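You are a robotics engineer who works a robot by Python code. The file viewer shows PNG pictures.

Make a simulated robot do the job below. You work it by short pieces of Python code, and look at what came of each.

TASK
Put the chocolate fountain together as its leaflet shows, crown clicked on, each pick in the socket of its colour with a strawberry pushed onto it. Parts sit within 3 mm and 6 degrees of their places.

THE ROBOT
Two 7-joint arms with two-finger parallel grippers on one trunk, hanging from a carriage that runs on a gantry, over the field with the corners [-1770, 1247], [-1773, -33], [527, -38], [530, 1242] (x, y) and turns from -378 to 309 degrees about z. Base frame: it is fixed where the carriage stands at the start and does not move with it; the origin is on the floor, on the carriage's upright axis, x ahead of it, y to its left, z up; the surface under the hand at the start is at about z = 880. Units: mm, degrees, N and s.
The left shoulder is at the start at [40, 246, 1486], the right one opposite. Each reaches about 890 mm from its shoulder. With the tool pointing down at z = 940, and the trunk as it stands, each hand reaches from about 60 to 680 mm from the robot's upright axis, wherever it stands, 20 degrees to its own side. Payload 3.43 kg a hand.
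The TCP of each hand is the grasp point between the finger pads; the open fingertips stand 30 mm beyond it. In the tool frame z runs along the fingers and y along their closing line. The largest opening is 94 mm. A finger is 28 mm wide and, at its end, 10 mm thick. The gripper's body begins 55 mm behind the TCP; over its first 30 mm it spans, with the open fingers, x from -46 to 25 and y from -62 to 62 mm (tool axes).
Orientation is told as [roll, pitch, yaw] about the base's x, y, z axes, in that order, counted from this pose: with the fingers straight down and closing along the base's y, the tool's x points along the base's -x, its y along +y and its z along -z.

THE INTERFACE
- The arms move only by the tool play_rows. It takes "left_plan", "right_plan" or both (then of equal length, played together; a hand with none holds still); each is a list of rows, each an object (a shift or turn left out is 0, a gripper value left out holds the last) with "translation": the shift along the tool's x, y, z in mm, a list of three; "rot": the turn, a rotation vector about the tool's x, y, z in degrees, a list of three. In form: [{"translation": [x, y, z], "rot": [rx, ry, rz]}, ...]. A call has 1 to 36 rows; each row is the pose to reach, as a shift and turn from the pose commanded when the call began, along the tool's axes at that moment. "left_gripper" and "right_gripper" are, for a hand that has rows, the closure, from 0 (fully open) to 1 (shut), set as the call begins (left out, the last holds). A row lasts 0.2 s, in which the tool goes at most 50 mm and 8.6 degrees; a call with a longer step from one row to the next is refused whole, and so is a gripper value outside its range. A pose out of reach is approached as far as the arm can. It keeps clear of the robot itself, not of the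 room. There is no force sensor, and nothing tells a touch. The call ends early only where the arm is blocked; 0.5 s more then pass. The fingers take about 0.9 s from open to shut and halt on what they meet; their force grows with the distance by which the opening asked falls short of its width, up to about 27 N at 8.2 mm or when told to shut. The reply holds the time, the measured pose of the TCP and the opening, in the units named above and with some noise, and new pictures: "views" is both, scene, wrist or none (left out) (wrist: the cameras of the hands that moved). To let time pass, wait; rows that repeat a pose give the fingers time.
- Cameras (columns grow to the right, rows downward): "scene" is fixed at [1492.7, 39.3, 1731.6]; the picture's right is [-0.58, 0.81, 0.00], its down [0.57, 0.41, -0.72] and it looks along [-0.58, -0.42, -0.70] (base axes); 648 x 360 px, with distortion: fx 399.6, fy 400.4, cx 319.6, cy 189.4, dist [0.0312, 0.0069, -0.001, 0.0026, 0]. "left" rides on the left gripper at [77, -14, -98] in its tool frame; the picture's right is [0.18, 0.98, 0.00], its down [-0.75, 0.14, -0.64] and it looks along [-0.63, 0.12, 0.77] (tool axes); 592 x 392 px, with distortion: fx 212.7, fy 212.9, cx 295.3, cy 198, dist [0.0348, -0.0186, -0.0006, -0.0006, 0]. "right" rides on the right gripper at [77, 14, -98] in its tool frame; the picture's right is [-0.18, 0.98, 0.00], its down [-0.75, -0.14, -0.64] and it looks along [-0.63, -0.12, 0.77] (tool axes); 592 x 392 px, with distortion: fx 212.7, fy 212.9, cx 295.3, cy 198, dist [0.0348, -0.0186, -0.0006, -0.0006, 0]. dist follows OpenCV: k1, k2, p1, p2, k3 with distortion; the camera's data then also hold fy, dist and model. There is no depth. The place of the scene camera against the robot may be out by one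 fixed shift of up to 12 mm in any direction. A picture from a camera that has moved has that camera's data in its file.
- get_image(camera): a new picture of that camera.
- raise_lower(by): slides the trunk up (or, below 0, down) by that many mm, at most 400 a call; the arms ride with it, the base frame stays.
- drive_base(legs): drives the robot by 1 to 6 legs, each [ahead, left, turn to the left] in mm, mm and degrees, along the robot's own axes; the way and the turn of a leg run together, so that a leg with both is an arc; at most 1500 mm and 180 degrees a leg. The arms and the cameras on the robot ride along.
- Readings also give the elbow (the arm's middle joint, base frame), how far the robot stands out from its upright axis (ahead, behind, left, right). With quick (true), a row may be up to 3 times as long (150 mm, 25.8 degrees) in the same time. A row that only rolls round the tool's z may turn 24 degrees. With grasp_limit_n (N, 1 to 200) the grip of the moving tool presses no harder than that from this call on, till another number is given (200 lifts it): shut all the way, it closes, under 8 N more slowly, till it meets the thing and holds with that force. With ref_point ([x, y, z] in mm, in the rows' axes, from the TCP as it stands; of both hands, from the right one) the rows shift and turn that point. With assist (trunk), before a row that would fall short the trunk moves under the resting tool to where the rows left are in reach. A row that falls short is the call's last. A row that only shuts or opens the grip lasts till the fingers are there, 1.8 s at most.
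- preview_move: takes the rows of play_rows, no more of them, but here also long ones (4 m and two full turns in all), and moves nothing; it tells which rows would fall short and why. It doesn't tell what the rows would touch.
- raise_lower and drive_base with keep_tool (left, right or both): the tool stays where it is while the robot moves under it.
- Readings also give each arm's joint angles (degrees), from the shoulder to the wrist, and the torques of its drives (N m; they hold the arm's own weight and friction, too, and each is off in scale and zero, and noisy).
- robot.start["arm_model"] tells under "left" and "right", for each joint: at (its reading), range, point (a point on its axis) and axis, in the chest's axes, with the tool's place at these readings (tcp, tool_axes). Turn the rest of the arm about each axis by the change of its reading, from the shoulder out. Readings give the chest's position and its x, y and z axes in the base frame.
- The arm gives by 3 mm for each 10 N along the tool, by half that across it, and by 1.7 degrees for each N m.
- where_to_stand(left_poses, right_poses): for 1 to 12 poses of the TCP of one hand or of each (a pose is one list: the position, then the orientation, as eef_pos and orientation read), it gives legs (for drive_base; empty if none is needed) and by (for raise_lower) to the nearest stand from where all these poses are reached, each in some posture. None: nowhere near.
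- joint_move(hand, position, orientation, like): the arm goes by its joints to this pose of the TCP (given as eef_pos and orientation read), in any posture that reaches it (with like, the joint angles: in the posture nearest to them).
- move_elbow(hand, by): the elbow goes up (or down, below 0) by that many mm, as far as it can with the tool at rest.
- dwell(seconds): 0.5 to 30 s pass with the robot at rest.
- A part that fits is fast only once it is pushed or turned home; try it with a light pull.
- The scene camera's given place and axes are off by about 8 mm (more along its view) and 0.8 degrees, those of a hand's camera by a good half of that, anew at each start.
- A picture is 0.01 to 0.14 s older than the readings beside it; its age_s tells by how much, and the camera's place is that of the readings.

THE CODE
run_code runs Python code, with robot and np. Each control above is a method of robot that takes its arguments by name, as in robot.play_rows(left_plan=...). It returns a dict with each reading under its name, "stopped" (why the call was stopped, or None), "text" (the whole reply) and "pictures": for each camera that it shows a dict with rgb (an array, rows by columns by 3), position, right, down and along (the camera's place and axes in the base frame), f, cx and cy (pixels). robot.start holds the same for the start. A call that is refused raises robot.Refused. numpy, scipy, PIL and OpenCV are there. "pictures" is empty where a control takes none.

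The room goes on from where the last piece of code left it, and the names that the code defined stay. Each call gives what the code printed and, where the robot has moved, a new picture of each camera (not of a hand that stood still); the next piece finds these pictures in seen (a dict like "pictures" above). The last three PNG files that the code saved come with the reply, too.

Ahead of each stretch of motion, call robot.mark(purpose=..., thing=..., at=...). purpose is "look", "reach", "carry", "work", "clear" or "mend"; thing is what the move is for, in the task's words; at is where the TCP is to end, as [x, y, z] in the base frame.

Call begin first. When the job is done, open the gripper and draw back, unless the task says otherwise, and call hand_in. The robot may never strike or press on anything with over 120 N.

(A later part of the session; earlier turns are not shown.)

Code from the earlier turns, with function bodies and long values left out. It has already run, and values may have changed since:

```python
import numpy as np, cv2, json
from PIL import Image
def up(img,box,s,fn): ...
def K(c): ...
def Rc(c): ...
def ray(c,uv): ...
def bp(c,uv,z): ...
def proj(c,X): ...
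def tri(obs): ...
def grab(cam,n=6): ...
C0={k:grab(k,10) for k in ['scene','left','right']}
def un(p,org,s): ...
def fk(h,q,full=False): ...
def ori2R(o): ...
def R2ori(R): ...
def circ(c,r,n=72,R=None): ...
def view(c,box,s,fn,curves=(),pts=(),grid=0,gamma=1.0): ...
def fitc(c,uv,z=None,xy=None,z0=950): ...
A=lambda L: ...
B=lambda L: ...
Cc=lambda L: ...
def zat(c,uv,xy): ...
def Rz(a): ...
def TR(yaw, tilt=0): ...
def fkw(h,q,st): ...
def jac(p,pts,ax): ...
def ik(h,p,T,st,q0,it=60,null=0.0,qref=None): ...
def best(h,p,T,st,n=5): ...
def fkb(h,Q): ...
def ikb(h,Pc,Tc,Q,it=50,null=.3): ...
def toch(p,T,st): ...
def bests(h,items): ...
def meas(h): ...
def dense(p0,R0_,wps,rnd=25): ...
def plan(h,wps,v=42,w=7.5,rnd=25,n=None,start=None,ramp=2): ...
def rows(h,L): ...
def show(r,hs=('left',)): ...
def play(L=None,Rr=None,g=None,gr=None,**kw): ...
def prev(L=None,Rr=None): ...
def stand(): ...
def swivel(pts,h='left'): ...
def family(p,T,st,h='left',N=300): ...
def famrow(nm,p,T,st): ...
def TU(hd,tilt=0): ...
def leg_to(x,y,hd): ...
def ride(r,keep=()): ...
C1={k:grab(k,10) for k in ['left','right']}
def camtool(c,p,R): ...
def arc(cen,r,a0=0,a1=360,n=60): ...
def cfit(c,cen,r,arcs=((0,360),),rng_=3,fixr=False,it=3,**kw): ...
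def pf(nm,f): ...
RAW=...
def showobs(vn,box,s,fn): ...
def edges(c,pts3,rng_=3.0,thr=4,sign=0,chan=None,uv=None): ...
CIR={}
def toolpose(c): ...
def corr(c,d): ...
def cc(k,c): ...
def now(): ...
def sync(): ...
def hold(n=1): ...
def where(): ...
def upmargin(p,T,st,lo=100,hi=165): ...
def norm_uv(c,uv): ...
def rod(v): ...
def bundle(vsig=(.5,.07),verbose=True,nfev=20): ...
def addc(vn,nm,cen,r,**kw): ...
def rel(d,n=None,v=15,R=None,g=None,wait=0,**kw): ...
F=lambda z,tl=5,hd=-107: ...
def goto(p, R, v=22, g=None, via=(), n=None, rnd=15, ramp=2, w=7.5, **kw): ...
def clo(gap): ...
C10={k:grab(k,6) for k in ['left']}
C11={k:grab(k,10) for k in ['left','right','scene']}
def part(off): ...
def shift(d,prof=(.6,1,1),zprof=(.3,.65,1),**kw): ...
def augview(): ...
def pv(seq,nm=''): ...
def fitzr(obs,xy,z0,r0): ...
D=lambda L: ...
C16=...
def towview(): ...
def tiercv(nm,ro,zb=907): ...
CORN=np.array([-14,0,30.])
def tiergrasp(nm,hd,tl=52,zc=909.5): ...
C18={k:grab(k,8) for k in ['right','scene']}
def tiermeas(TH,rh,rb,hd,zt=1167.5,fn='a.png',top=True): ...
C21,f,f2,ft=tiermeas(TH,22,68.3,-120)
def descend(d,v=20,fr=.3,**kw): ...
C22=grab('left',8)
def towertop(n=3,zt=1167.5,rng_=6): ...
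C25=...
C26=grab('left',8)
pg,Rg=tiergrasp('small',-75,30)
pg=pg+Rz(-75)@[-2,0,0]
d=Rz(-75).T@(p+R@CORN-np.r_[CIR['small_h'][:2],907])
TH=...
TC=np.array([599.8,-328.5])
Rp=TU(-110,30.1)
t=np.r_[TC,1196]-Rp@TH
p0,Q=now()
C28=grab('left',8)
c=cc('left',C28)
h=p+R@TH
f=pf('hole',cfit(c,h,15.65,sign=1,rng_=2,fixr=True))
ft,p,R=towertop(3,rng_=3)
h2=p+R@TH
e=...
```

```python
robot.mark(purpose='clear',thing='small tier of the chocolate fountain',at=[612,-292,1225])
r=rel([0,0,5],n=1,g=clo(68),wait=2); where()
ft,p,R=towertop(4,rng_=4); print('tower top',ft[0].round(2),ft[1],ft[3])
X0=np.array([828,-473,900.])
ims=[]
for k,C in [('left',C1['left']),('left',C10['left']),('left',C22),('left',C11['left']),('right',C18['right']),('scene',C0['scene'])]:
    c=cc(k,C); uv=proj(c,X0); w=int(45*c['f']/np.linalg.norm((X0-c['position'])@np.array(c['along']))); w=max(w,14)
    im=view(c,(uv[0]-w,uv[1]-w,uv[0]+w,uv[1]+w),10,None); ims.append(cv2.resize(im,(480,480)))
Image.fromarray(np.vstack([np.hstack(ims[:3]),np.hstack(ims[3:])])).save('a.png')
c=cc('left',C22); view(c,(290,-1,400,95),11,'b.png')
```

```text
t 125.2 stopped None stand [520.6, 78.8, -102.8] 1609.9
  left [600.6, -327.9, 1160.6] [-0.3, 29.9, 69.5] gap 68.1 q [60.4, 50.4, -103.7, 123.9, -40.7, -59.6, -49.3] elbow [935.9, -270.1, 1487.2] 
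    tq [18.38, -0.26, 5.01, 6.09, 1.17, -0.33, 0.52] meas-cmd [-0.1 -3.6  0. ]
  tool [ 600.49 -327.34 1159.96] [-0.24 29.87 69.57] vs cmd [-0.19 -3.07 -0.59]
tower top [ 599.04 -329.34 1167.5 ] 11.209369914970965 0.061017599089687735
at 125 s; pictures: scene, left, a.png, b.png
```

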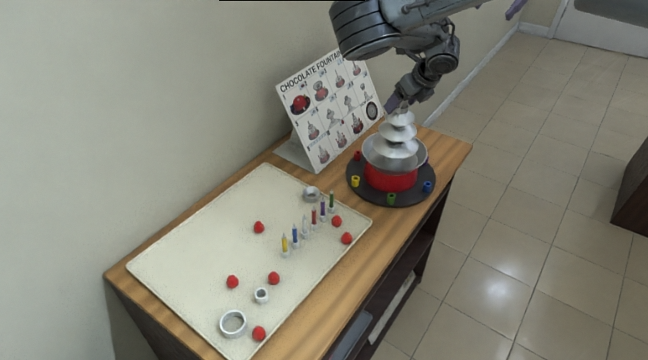

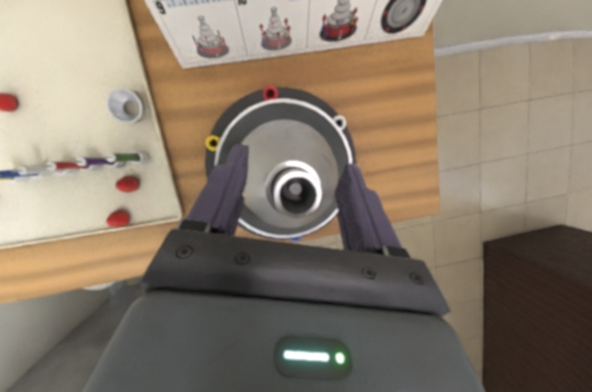

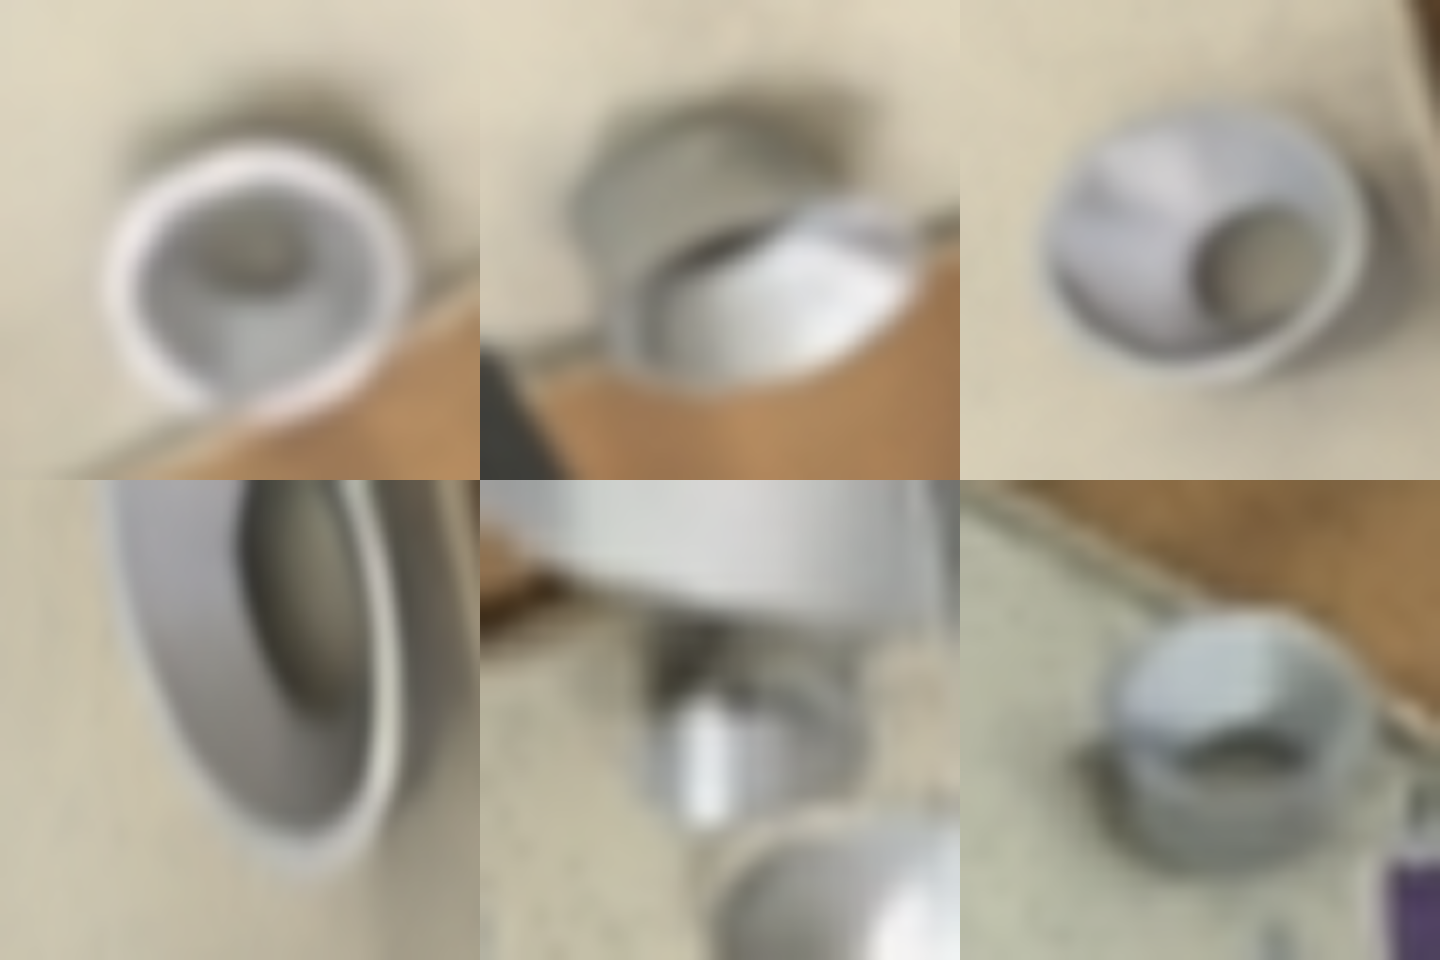

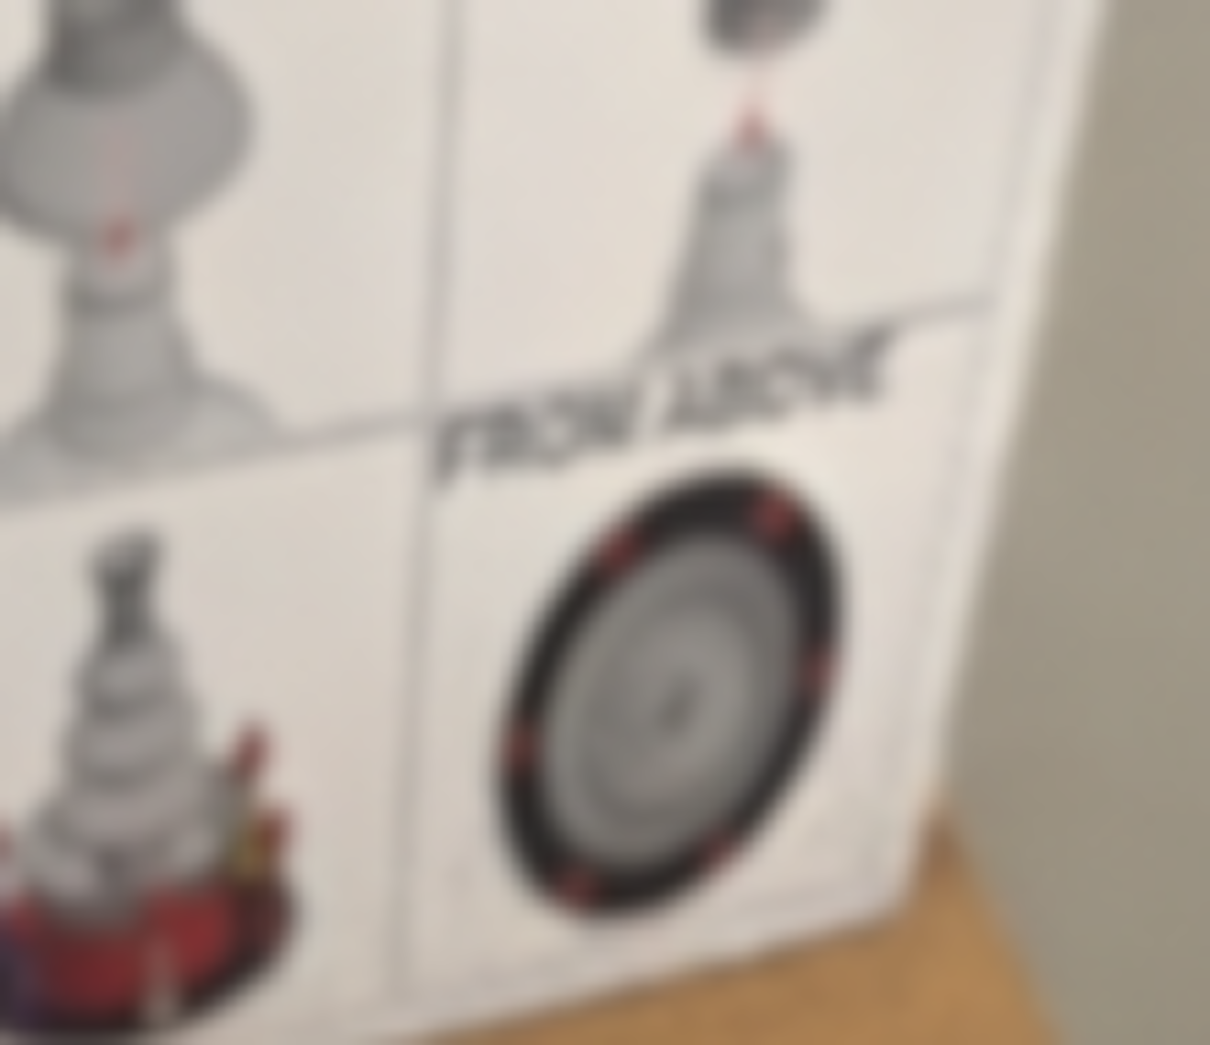

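```python
RAW.update(L22=('left',C22),L26=('left',C26),L28=('left',C28),L21=('left',C21),L25=('left',C25),L16=('left',C16['left']))
def red_obs(vn,X,r,**kw): return cfit(cc(*RAW[vn]),X,r,**kw)
obs=[]
for vn in ('L1','L22','L25','L21','L28'):
    f=pf(vn+' hole',red_obs(vn,(828,-472,894),12,sign=1,rng_=3)); obs.append((cc(*RAW[vn]),proj(cc(*RAW[vn]),f[0])))
X,e=tri(obs); print(X,e)
c=cc('left',C22)
cv=[circ([X[0],X[1],908],26),circ(X,12),circ([X[0],X[1],883],20.5)]
ims=[]
for k,C in [('left',C1['left']),('left',C10['left']),('left',C22),('left',C25),('right',C18['right']),('scene',C0['scene'])]:
    c=cc(k,C); uv=proj(c,X0); w=int(45*c['f']/np.linalg.norm((X0-c['position'])@np.array(c['along']))); w=max(w,14)
    im=view(c,(uv[0]-w,uv[1]-w,uv[0]+w,uv[1]+w),240//w+1,None,cv); ims.append(cv2.resize(im,(480,480)))
Image.fromarray(np.vstack([np.hstack(ims[:3]),np.hstack(ims[3:])])).save('a.png')
p0,Q=now()
for hd,tl in ((-15,25),(-30,25),(-40,20)):
    Rg=TU(hd,tl); pg=np.array([X[0],X[1],907])-Rg@[0,0,16]
    pv([(p0-Q[:,2]*70,Q),((760,-400,1200),TU(-70,tl)),(pg+[0,0,110],Rg),(pg,Rg),(pg+[0,0,130],Rg),((720,-400,1230),TU(-80,tl)),((600,-325,1235),TU(-110,tl)),((600,-325,1185),TU(-110,tl))],(hd,tl))
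```

```text
L1 hole [ 825.83 -472.82  894.  ] r 12.64 n 54 res 0.46
L22 hole [ 823.82 -469.79  894.  ] r 12.04 n 63 res 0.27
L25 hole [ 823.71 -471.53  894.  ] r 13.46 n 62 res 0.40
L21 hole [ 822.92 -469.75  894.  ] r 12.70 n 59 res 0.25
L28 hole [ 823.9  -470.15  894.  ] r 12.97 n 61 res 0.51
[ 824.8300711  -471.52862067  891.06267358] [array([-0.3,  0. ]), array([ 0.3, -0.3]), array([0.2, 0.5]), array([-0.5, -0.2]), array([ 0.1, -0.4])]
(-15, 25) every row is in reach
(-30, 25) every row is in reach
(-40, 20) every row is in reach
at 125 s; pictures: scene, a.png
```

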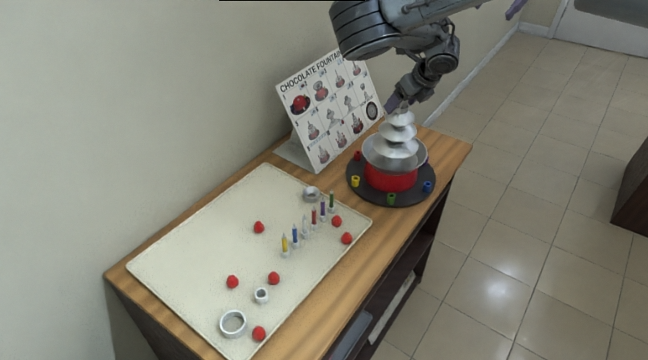

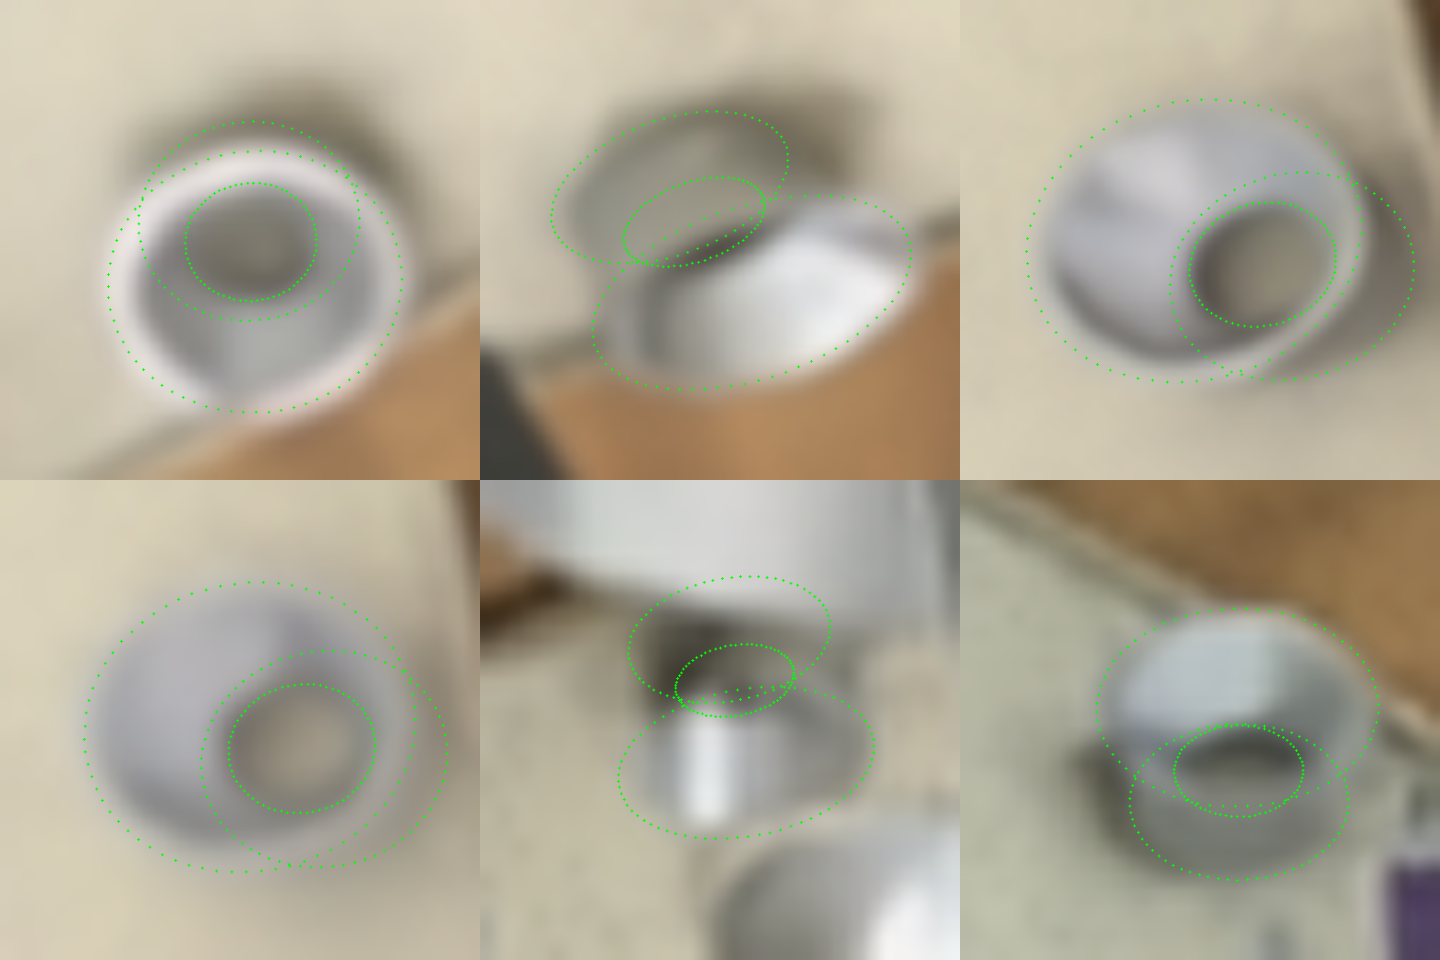

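```python
CR=np.array([824.5,-471.8,907.5]); Rg=TU(-20,25); pg=CR-[0,0,1]-Rg@[0,0,16]
robot.mark(purpose='reach',thing='crown of the chocolate fountain',at=pg.round().tolist())
r=goto(pg+[0,0,50],Rg,via=[(p0-Q[:,2]*70,Q),((750,-390,1200),TU(-70,25)),(pg+[0,0,130],Rg)],v=38,rnd=40)
C29=grab('left',8); c=cc('left',C29)
f=pf('hole',cfit(c,CR-[0,0,15.5],12,sign=1,rng_=3)); f2=pf('rim',cfit(c,CR,25.5,rng_=3,chan=(.5,.3,-1.0),thr=2))
view(c,(245,125,345,225),10,'a.png',[circ(f[0],f[1]),circ(f2[0],f2[1])])
```

```text
t 129.2 stopped None stand [520.6, 78.8, -102.8] 1609.8
  left [816.4, -468.7, 969.9] [0.3, 24.9, 160.3] gap 68.1 q [48.5, 33.9, -92.8, 53.1, -52.6, -36.0, 11.0] elbow [859.6, -273.0, 1412.7] 
    tq [24.49, 1.99, 4.03, 2.65, 0.23, -0.42, 0.4] meas-cmd [-1.9 -2.3 -1.7]
  tool [ 816.32 -467.77  970.14] [  0.29  25.04 160.31] err [-1.82  1.72 -0.86] ang [-0.26  0.05  0.18]
hole [ 824.92 -471.81  892.  ] r 11.94 n 64 res 0.20
rim [ 825.02 -471.91  907.5 ] r 25.99 n 71 res 0.28
at 129 s; pictures: scene, left, a.png
```

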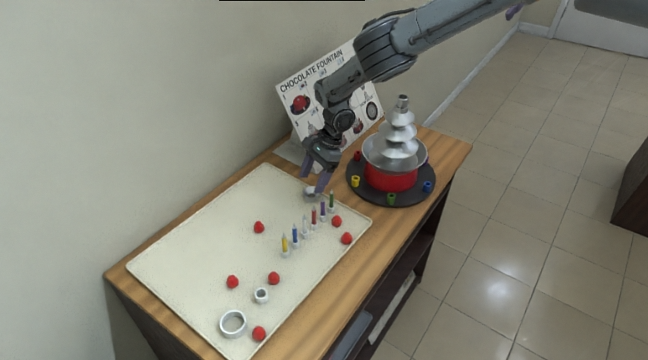

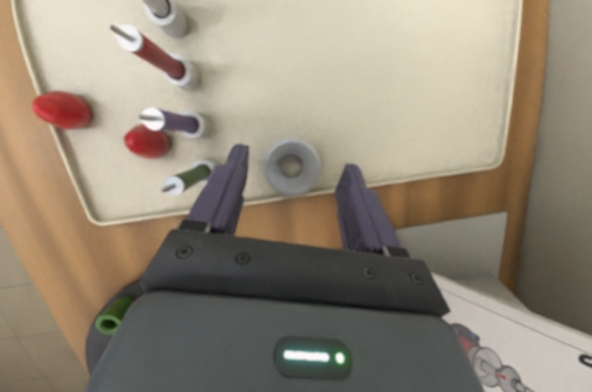

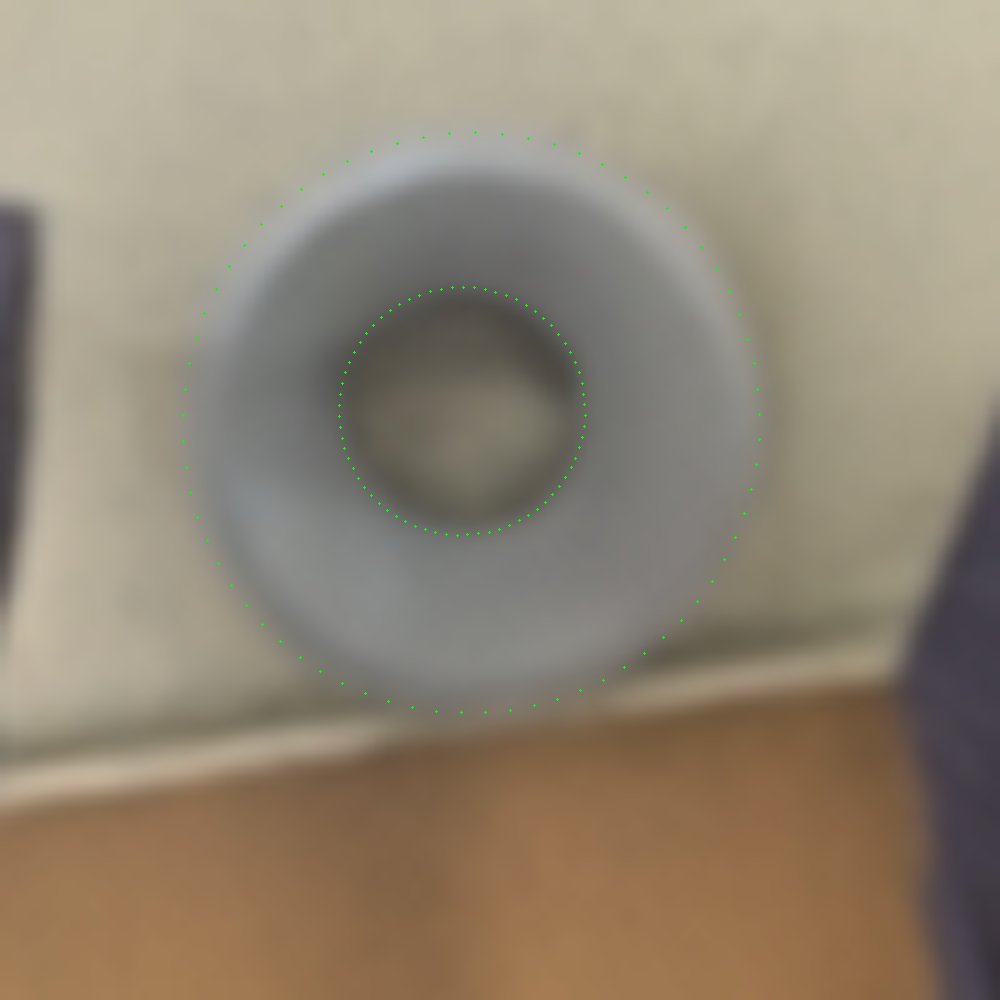

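```python
CR=np.array([825,-471.9,907.5]); pg=CR-[0,0,.5]-Rg@[0,0,16]
r=goto(pg,Rg,v=20); p,R=now(); d=R.T@(CR-p); print(d)
C30=grab('left',6)
if abs(d[1])<3:
    r=play(hold(),g=1.0); p,R=where()
    C31=grab('left',8); c=cc('left',C31)
    f=pf('hole',cfit(c,CR-[0,0,15.5],12,sign=1,rng_=3)); f2=pf('rim',cfit(c,CR,26,rng_=3,chan=(.5,.3,-1.0),thr=2,arcs=((-70,30),(110,210)),fixr=True))
    view(c,(245,130,345,230),10,'a.png',[circ(f[0],f[1]),circ(f2[0],f2[1])]); CH=R.T@(f[0]-p); CRIM=R.T@(f2[0]-p); print(CH,CRIM)
```

```text
t 130.7 stopped None stand [520.6, 78.8, -102.8] 1609.8
  left [821.5, -469.2, 921.4] [-0.2, 24.5, 160.1] gap 68.1 q [44.7, 25.1, -94.0, 34.9, -44.4, -29.3, 3.1] elbow [812.6, -262.2, 1378.7] 
    tq [24.03, 1.72, 2.28, 1.01, 0.44, -0.35, 0.41] meas-cmd [ 0.8 -1.  -1.6]
  tool [ 821.56 -468.65  920.96] [ -0.04  24.64 160.25] err [ 2.91  0.94 -0.54] ang [0.15 0.32 0.27]
[-1.67096968  1.90505303 14.04472292]
t 131.9 stopped None stand [520.6, 78.8, -102.8] 1609.8
  left [821.3, -469.5, 921.8] [-0.2, 24.5, 160.1] gap 50.5 q [44.7, 25.2, -93.9, 35.0, -44.5, -29.3, 3.0] elbow [813.8, -260.9, 1380.2] 
    tq [23.97, 0.64, 3.15, 1.0, 0.23, -0.43, 0.39] meas-cmd [ 0.6 -1.3 -1.2]
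  tool [ 821.32 -468.98  921.37] [ -0.01  24.63 160.24] vs cmd [ 0.66 -0.74 -1.58]
hole [ 826.5  -470.59  892.  ] r 12.23 n 36 res 0.13
rim [ 825.92 -470.7   907.5 ] r 26.00 n 30 res 0.19
[-7.31607834 -0.23427455 28.96046187] [-1.32297955  0.06860809 14.65666047]
at 132 s; pictures: scene, left, a.png
```

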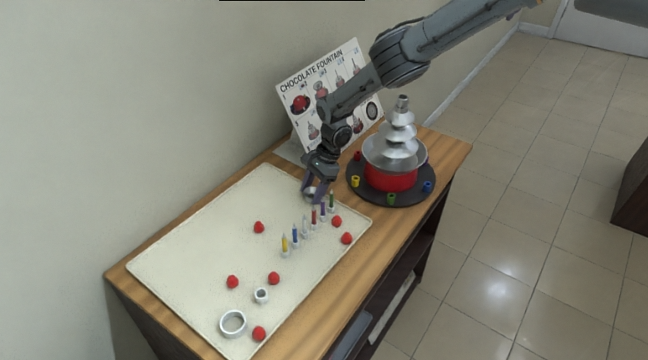

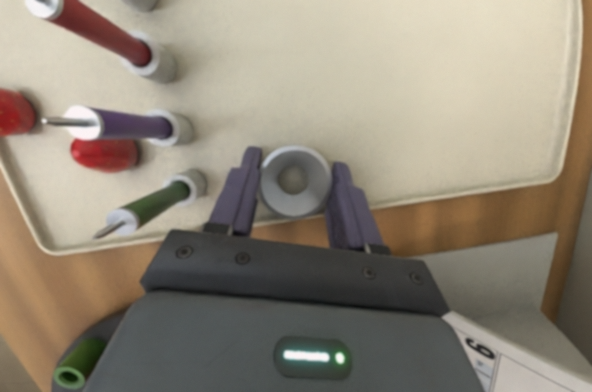

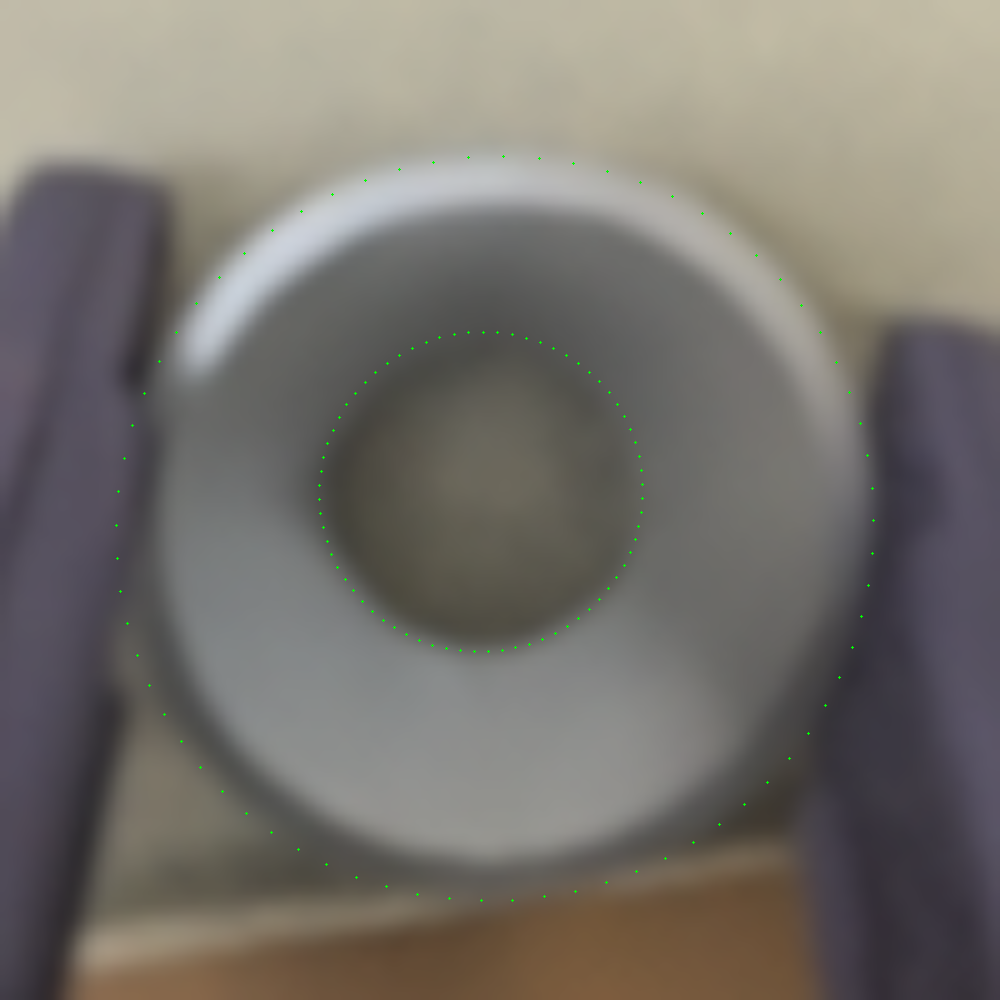

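```python
robot.mark(purpose='carry',thing='crown of the chocolate fountain',at=[601,-324,1198])
TC=np.array([599.7,-328.9]); Rp=TU(-105,24.6); t=np.r_[TC,1204]-Rp@CRIM; print(t)
p0,Q=now()
r=goto(t,Rp,via=[(p0+[0,0,120],Q),((730,-400,1240),TU(-70,24.6)),((t[0],t[1],1245),Rp)],v=36,w=6.5,rnd=30)
def crownview(n=8):
    C=grab('left',n); c=cc('left',C); p,R=toolpose(C); h=p+R@CH; rim=p+R@CRIM
    im=view(c,(250,135,340,225),9,None,[circ(h,12),circ(rim,26),circ(np.r_[TC,1167.5],11.3)]); im2=view(c,(250,135,340,225),9,None)
    Image.fromarray(np.hstack([im,im2])).save('a.png'); print('hole',h.round(2),'rim',rim.round(2))
    cr_=cc('right',grab('right',n)); cv=[circ(rim,26),circ(rim-[0,0,24.5],20.5)]
    im=view(cr_,(292,90,352,160),13,None,cv); im2=view(cr_,(292,90,352,160),13,None); Image.fromarray(np.hstack([im[::-1,::-1],im2[::-1,::-1]])).save('b.png')
    return C,c,h,rim
C32,c,h,rim=crownview()
```

```text
[ 601.03406577 -324.18628006 1217.87709591]
t 136.2 stopped None stand [520.6, 78.8, -102.8] 1610.9
  left [600.7, -325.9, 1220.0] [-0.2, 24.3, 74.8] gap 50.5 q [83.6, 40.5, -114.8, 129.3, -66.7, -45.9, -7.6] elbow [882.7, -331.2, 1567.3] 
    tq [22.39, -1.65, 5.0, 4.38, 0.39, -0.43, 0.45] meas-cmd [ 0.3 -2.5  0.5]
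  tool [ 601.58 -325.5  1220.31] [-0.22 24.28 74.84] err [ 0.55 -1.31  2.43] ang [ 0.26 -0.28 -0.07]
hole [ 600.55 -330.65 1190.9 ] rim [ 600.31 -330.15 1206.41]
at 136 s; pictures: scene, left, a.png, b.png
```

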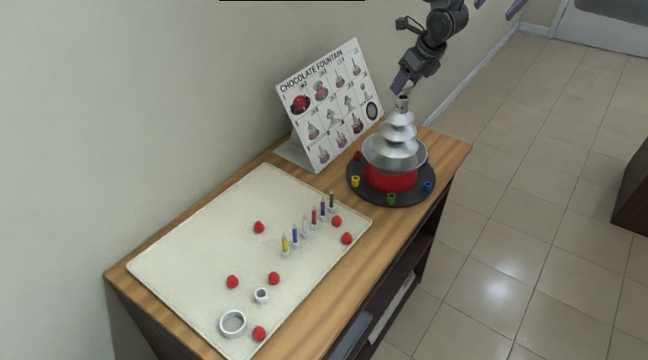

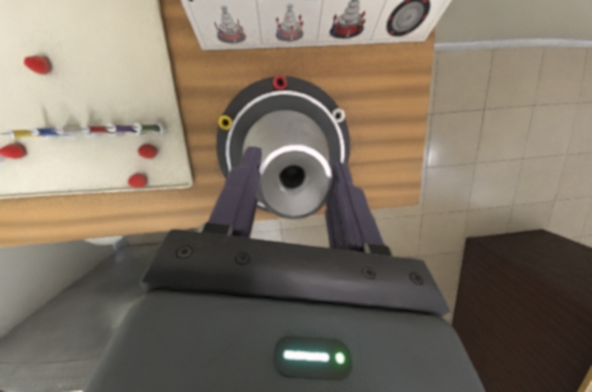

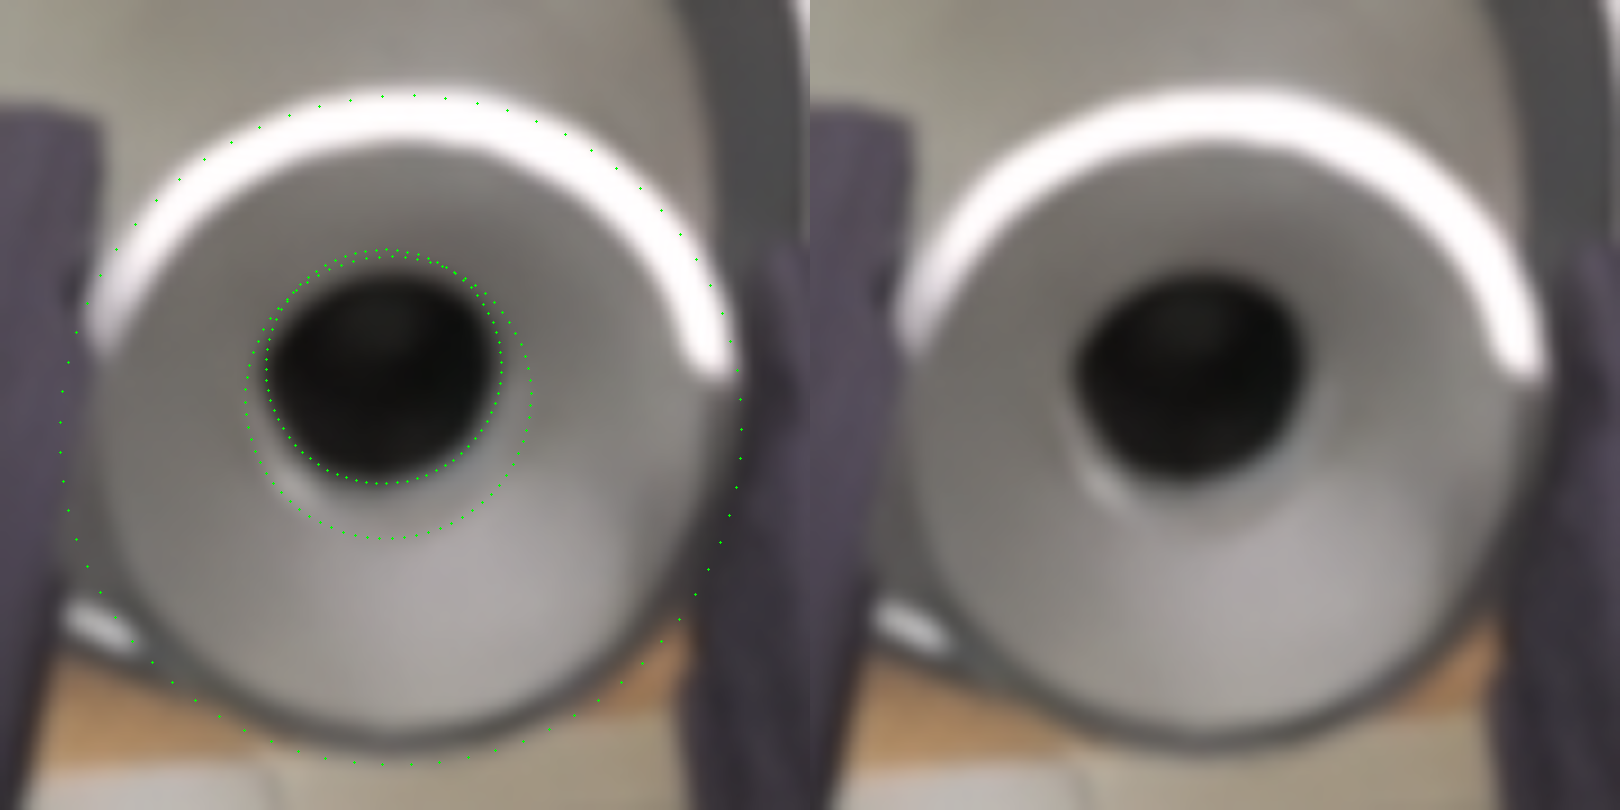

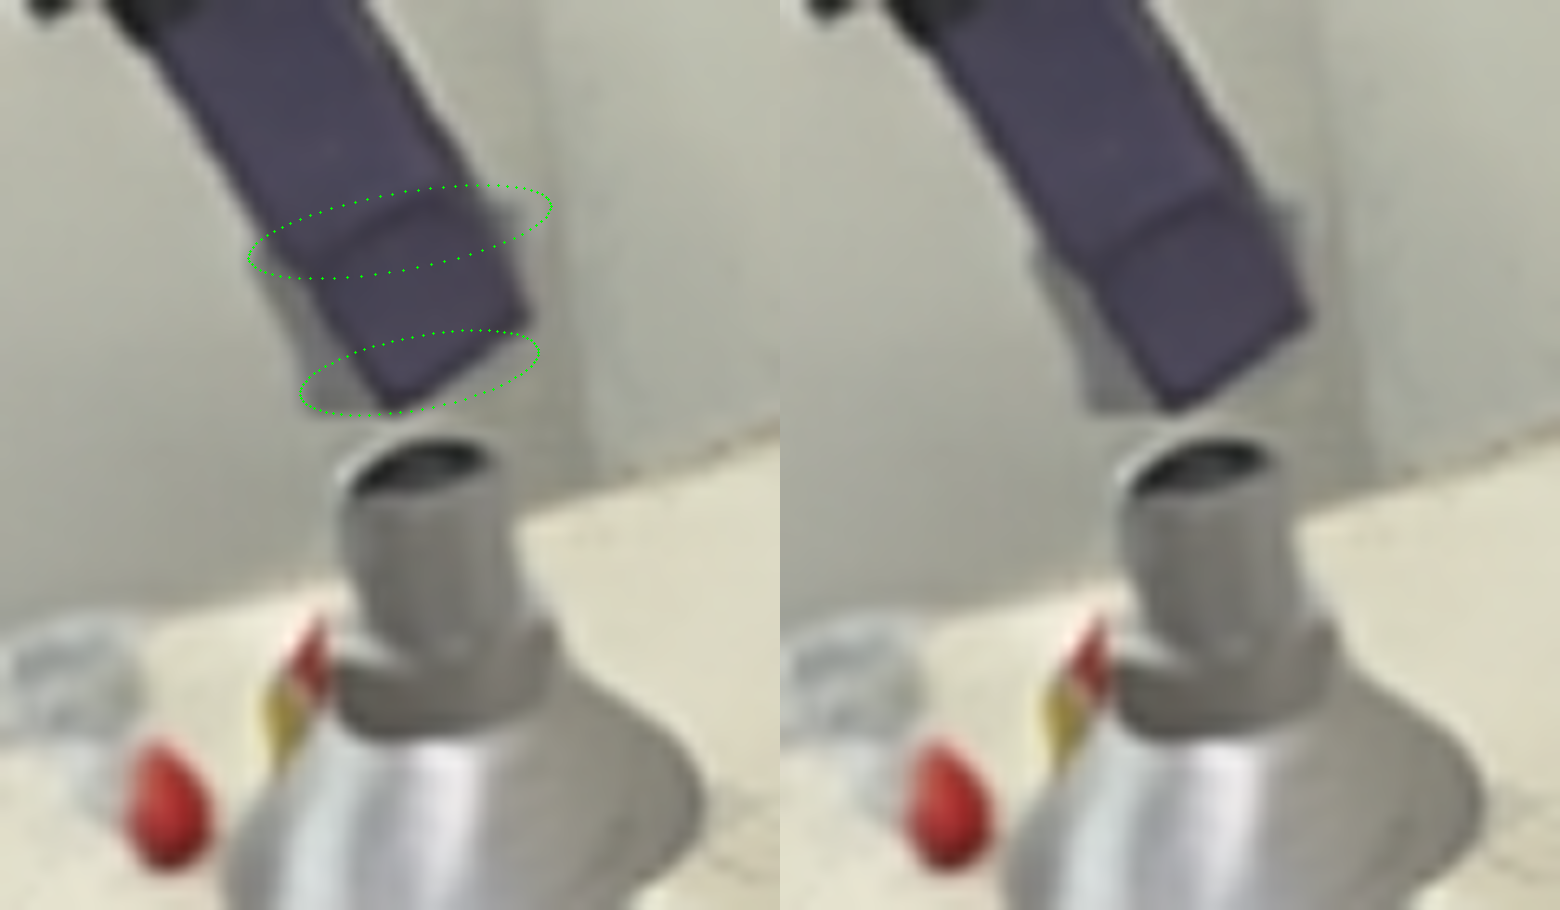

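```python
r=shift([-.8,1.6,-11]); C33,c,h,rim=crownview()
ft=pf('tower',cfit(c,np.r_[TC,1167.5],11.3,sign=1,rng_=2.5,arcs=((-10,160),),fixr=True)); print('need',(ft[0]-h).round(2))
```

```text
t 137.2 stopped None stand [520.6, 78.8, -102.8] 1610.8
  left [597.7, -323.3, 1210.1] [-0.2, 24.3, 74.9] gap 50.5 q [82.1, 39.7, -115.3, 128.1, -65.3, -47.3, -8.6] elbow [877.3, -328.5, 1560.5] 
    tq [21.08, -2.07, 4.96, 3.97, 0.66, -0.47, 0.33] meas-cmd [-1.9 -1.5  1.6]
hole [ 596.81 -328.15 1180.22] rim [ 596.6  -327.65 1195.72]
tower [ 599.31 -328.2  1167.5 ] r 11.30 n 20 res 0.43
need [  2.5   -0.05 -12.72]
at 137 s; pictures: scene, left, a.png, b.png
```

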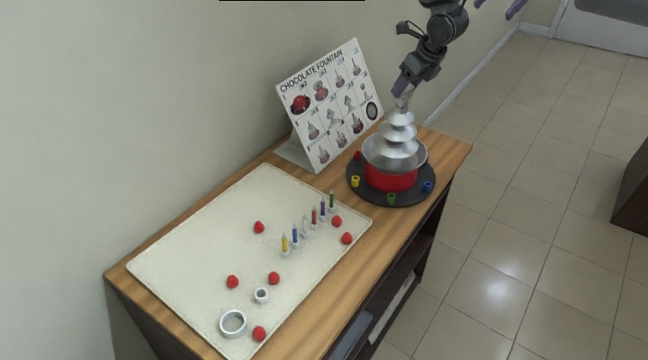

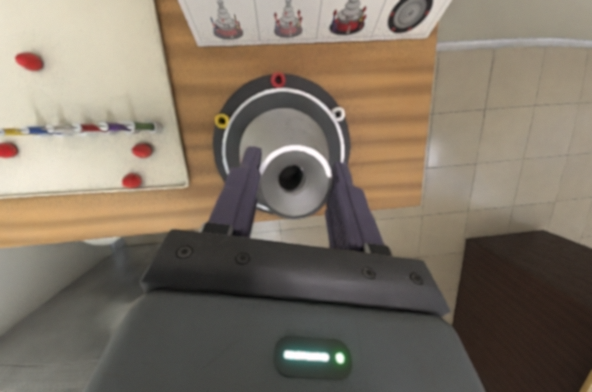

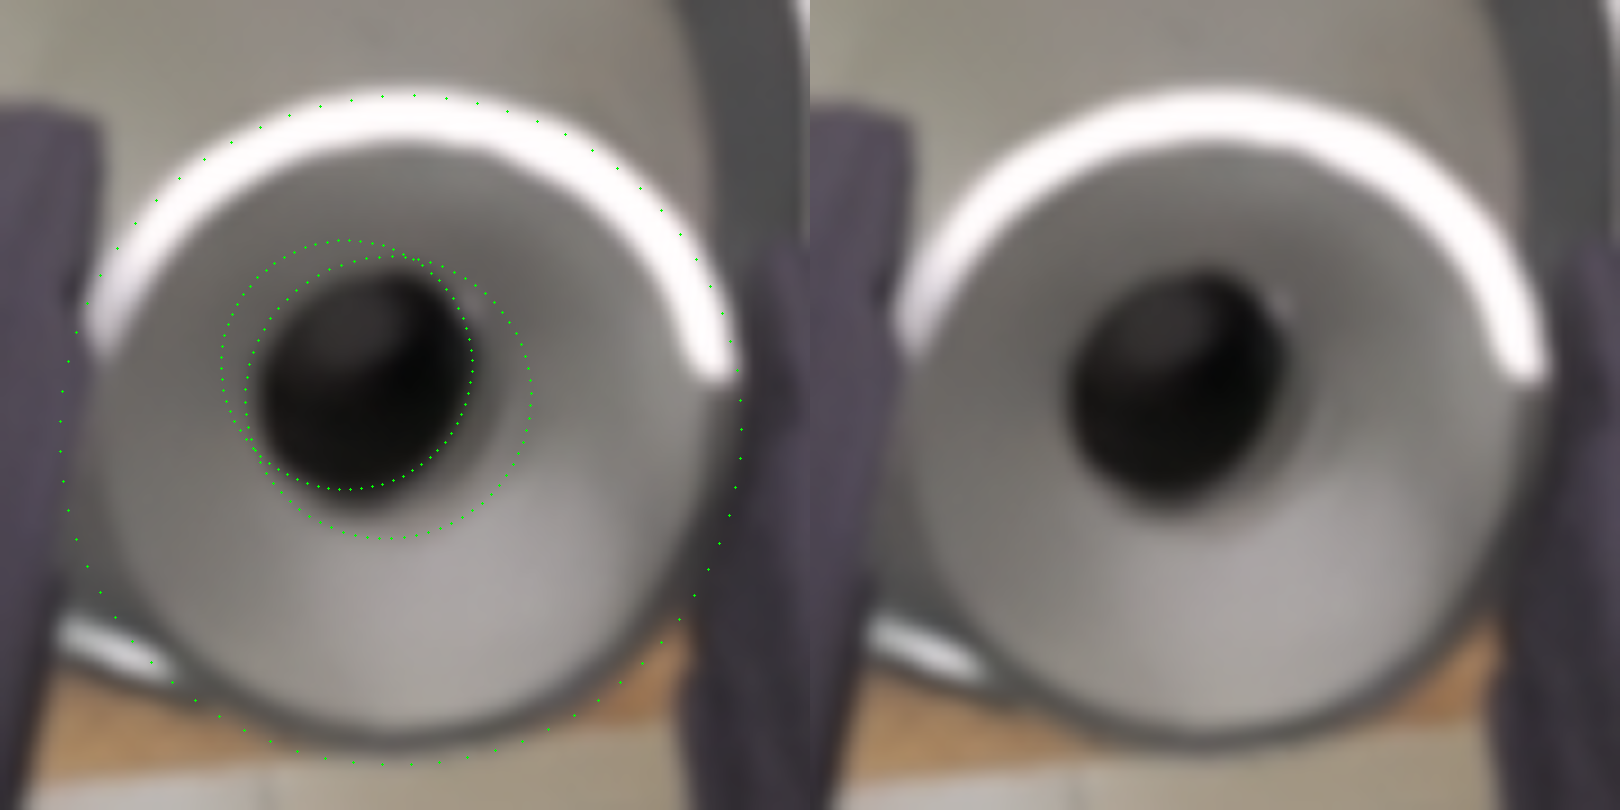

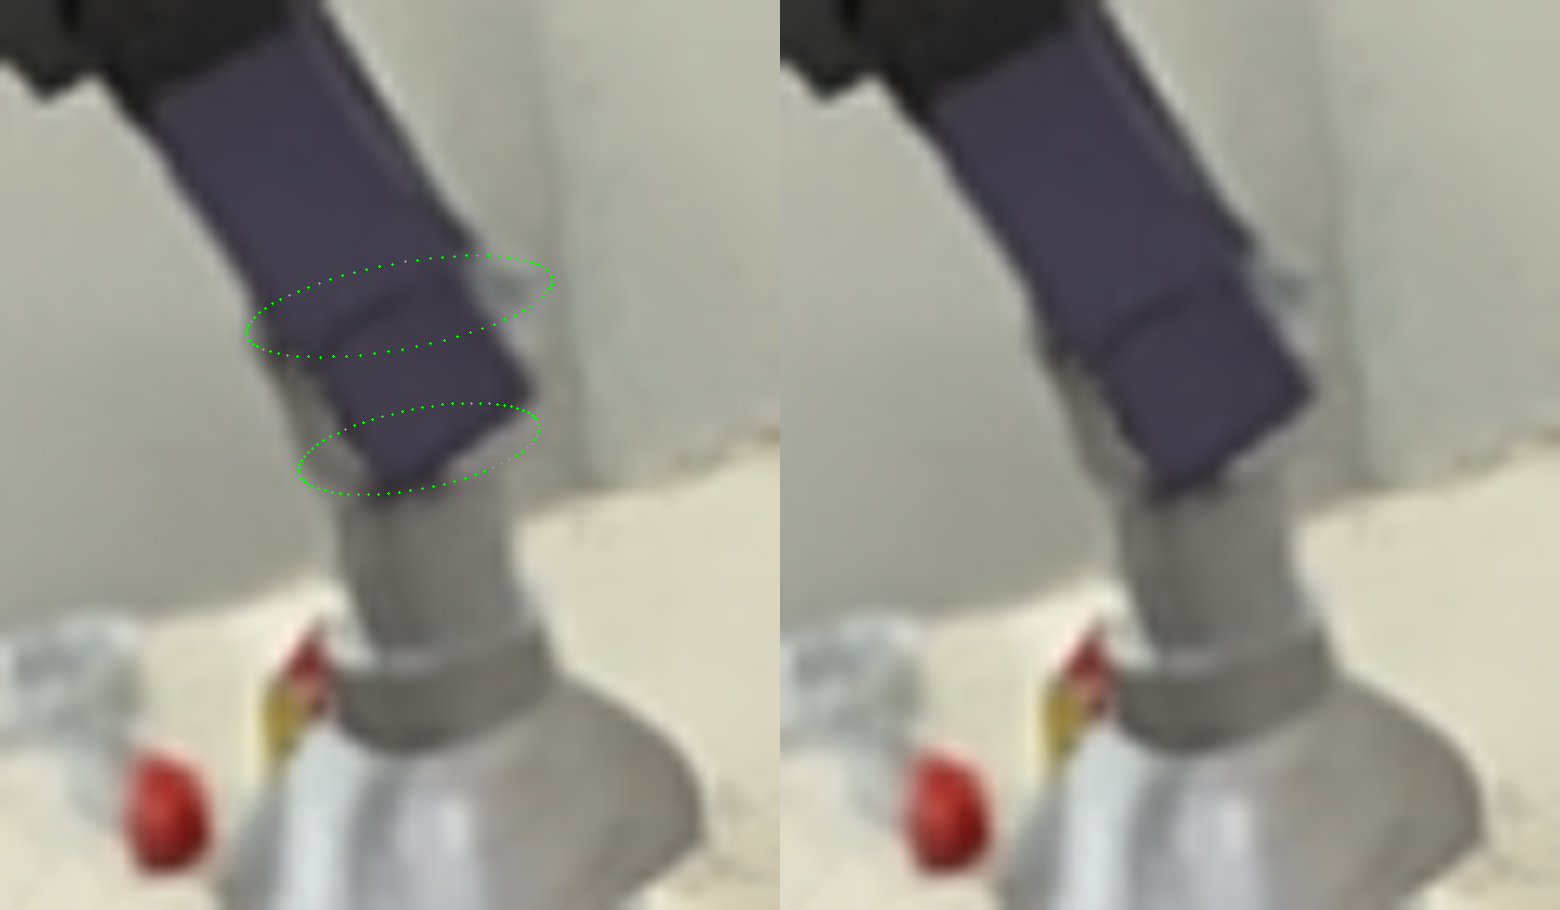

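```python
r=shift([2.2,0,-1.5],prof=(1,1),zprof=(.5,1)); C34,c,h,rim=crownview()
ft=pf('tower',cfit(c,np.r_[TC,1167.5],11.3,sign=1,rng_=2.5,arcs=((-10,160),),fixr=True)); print('need',(ft[0]-h).round(2))
```

```text
t 137.7 stopped None stand [520.6, 78.8, -102.8] 1610.8
  left [601.1, -322.7, 1207.5] [-0.2, 24.3, 74.9] gap 50.5 q [81.9, 40.3, -115.5, 128.2, -64.8, -47.6, -9.3] elbow [882.4, -328.2, 1556.5] 
    tq [20.87, -1.53, 4.88, 4.19, 0.54, -0.48, 0.48] meas-cmd [-0.7 -0.9  0.5]
hole [ 601.61 -327.99 1178.83] rim [ 601.36 -327.51 1194.33]
tower [ 602.36 -326.92 1167.5 ] r 11.30 n 25 res 0.53
need [  0.75   1.06 -11.33]
at 138 s; pictures: scene, a.png, b.png
```

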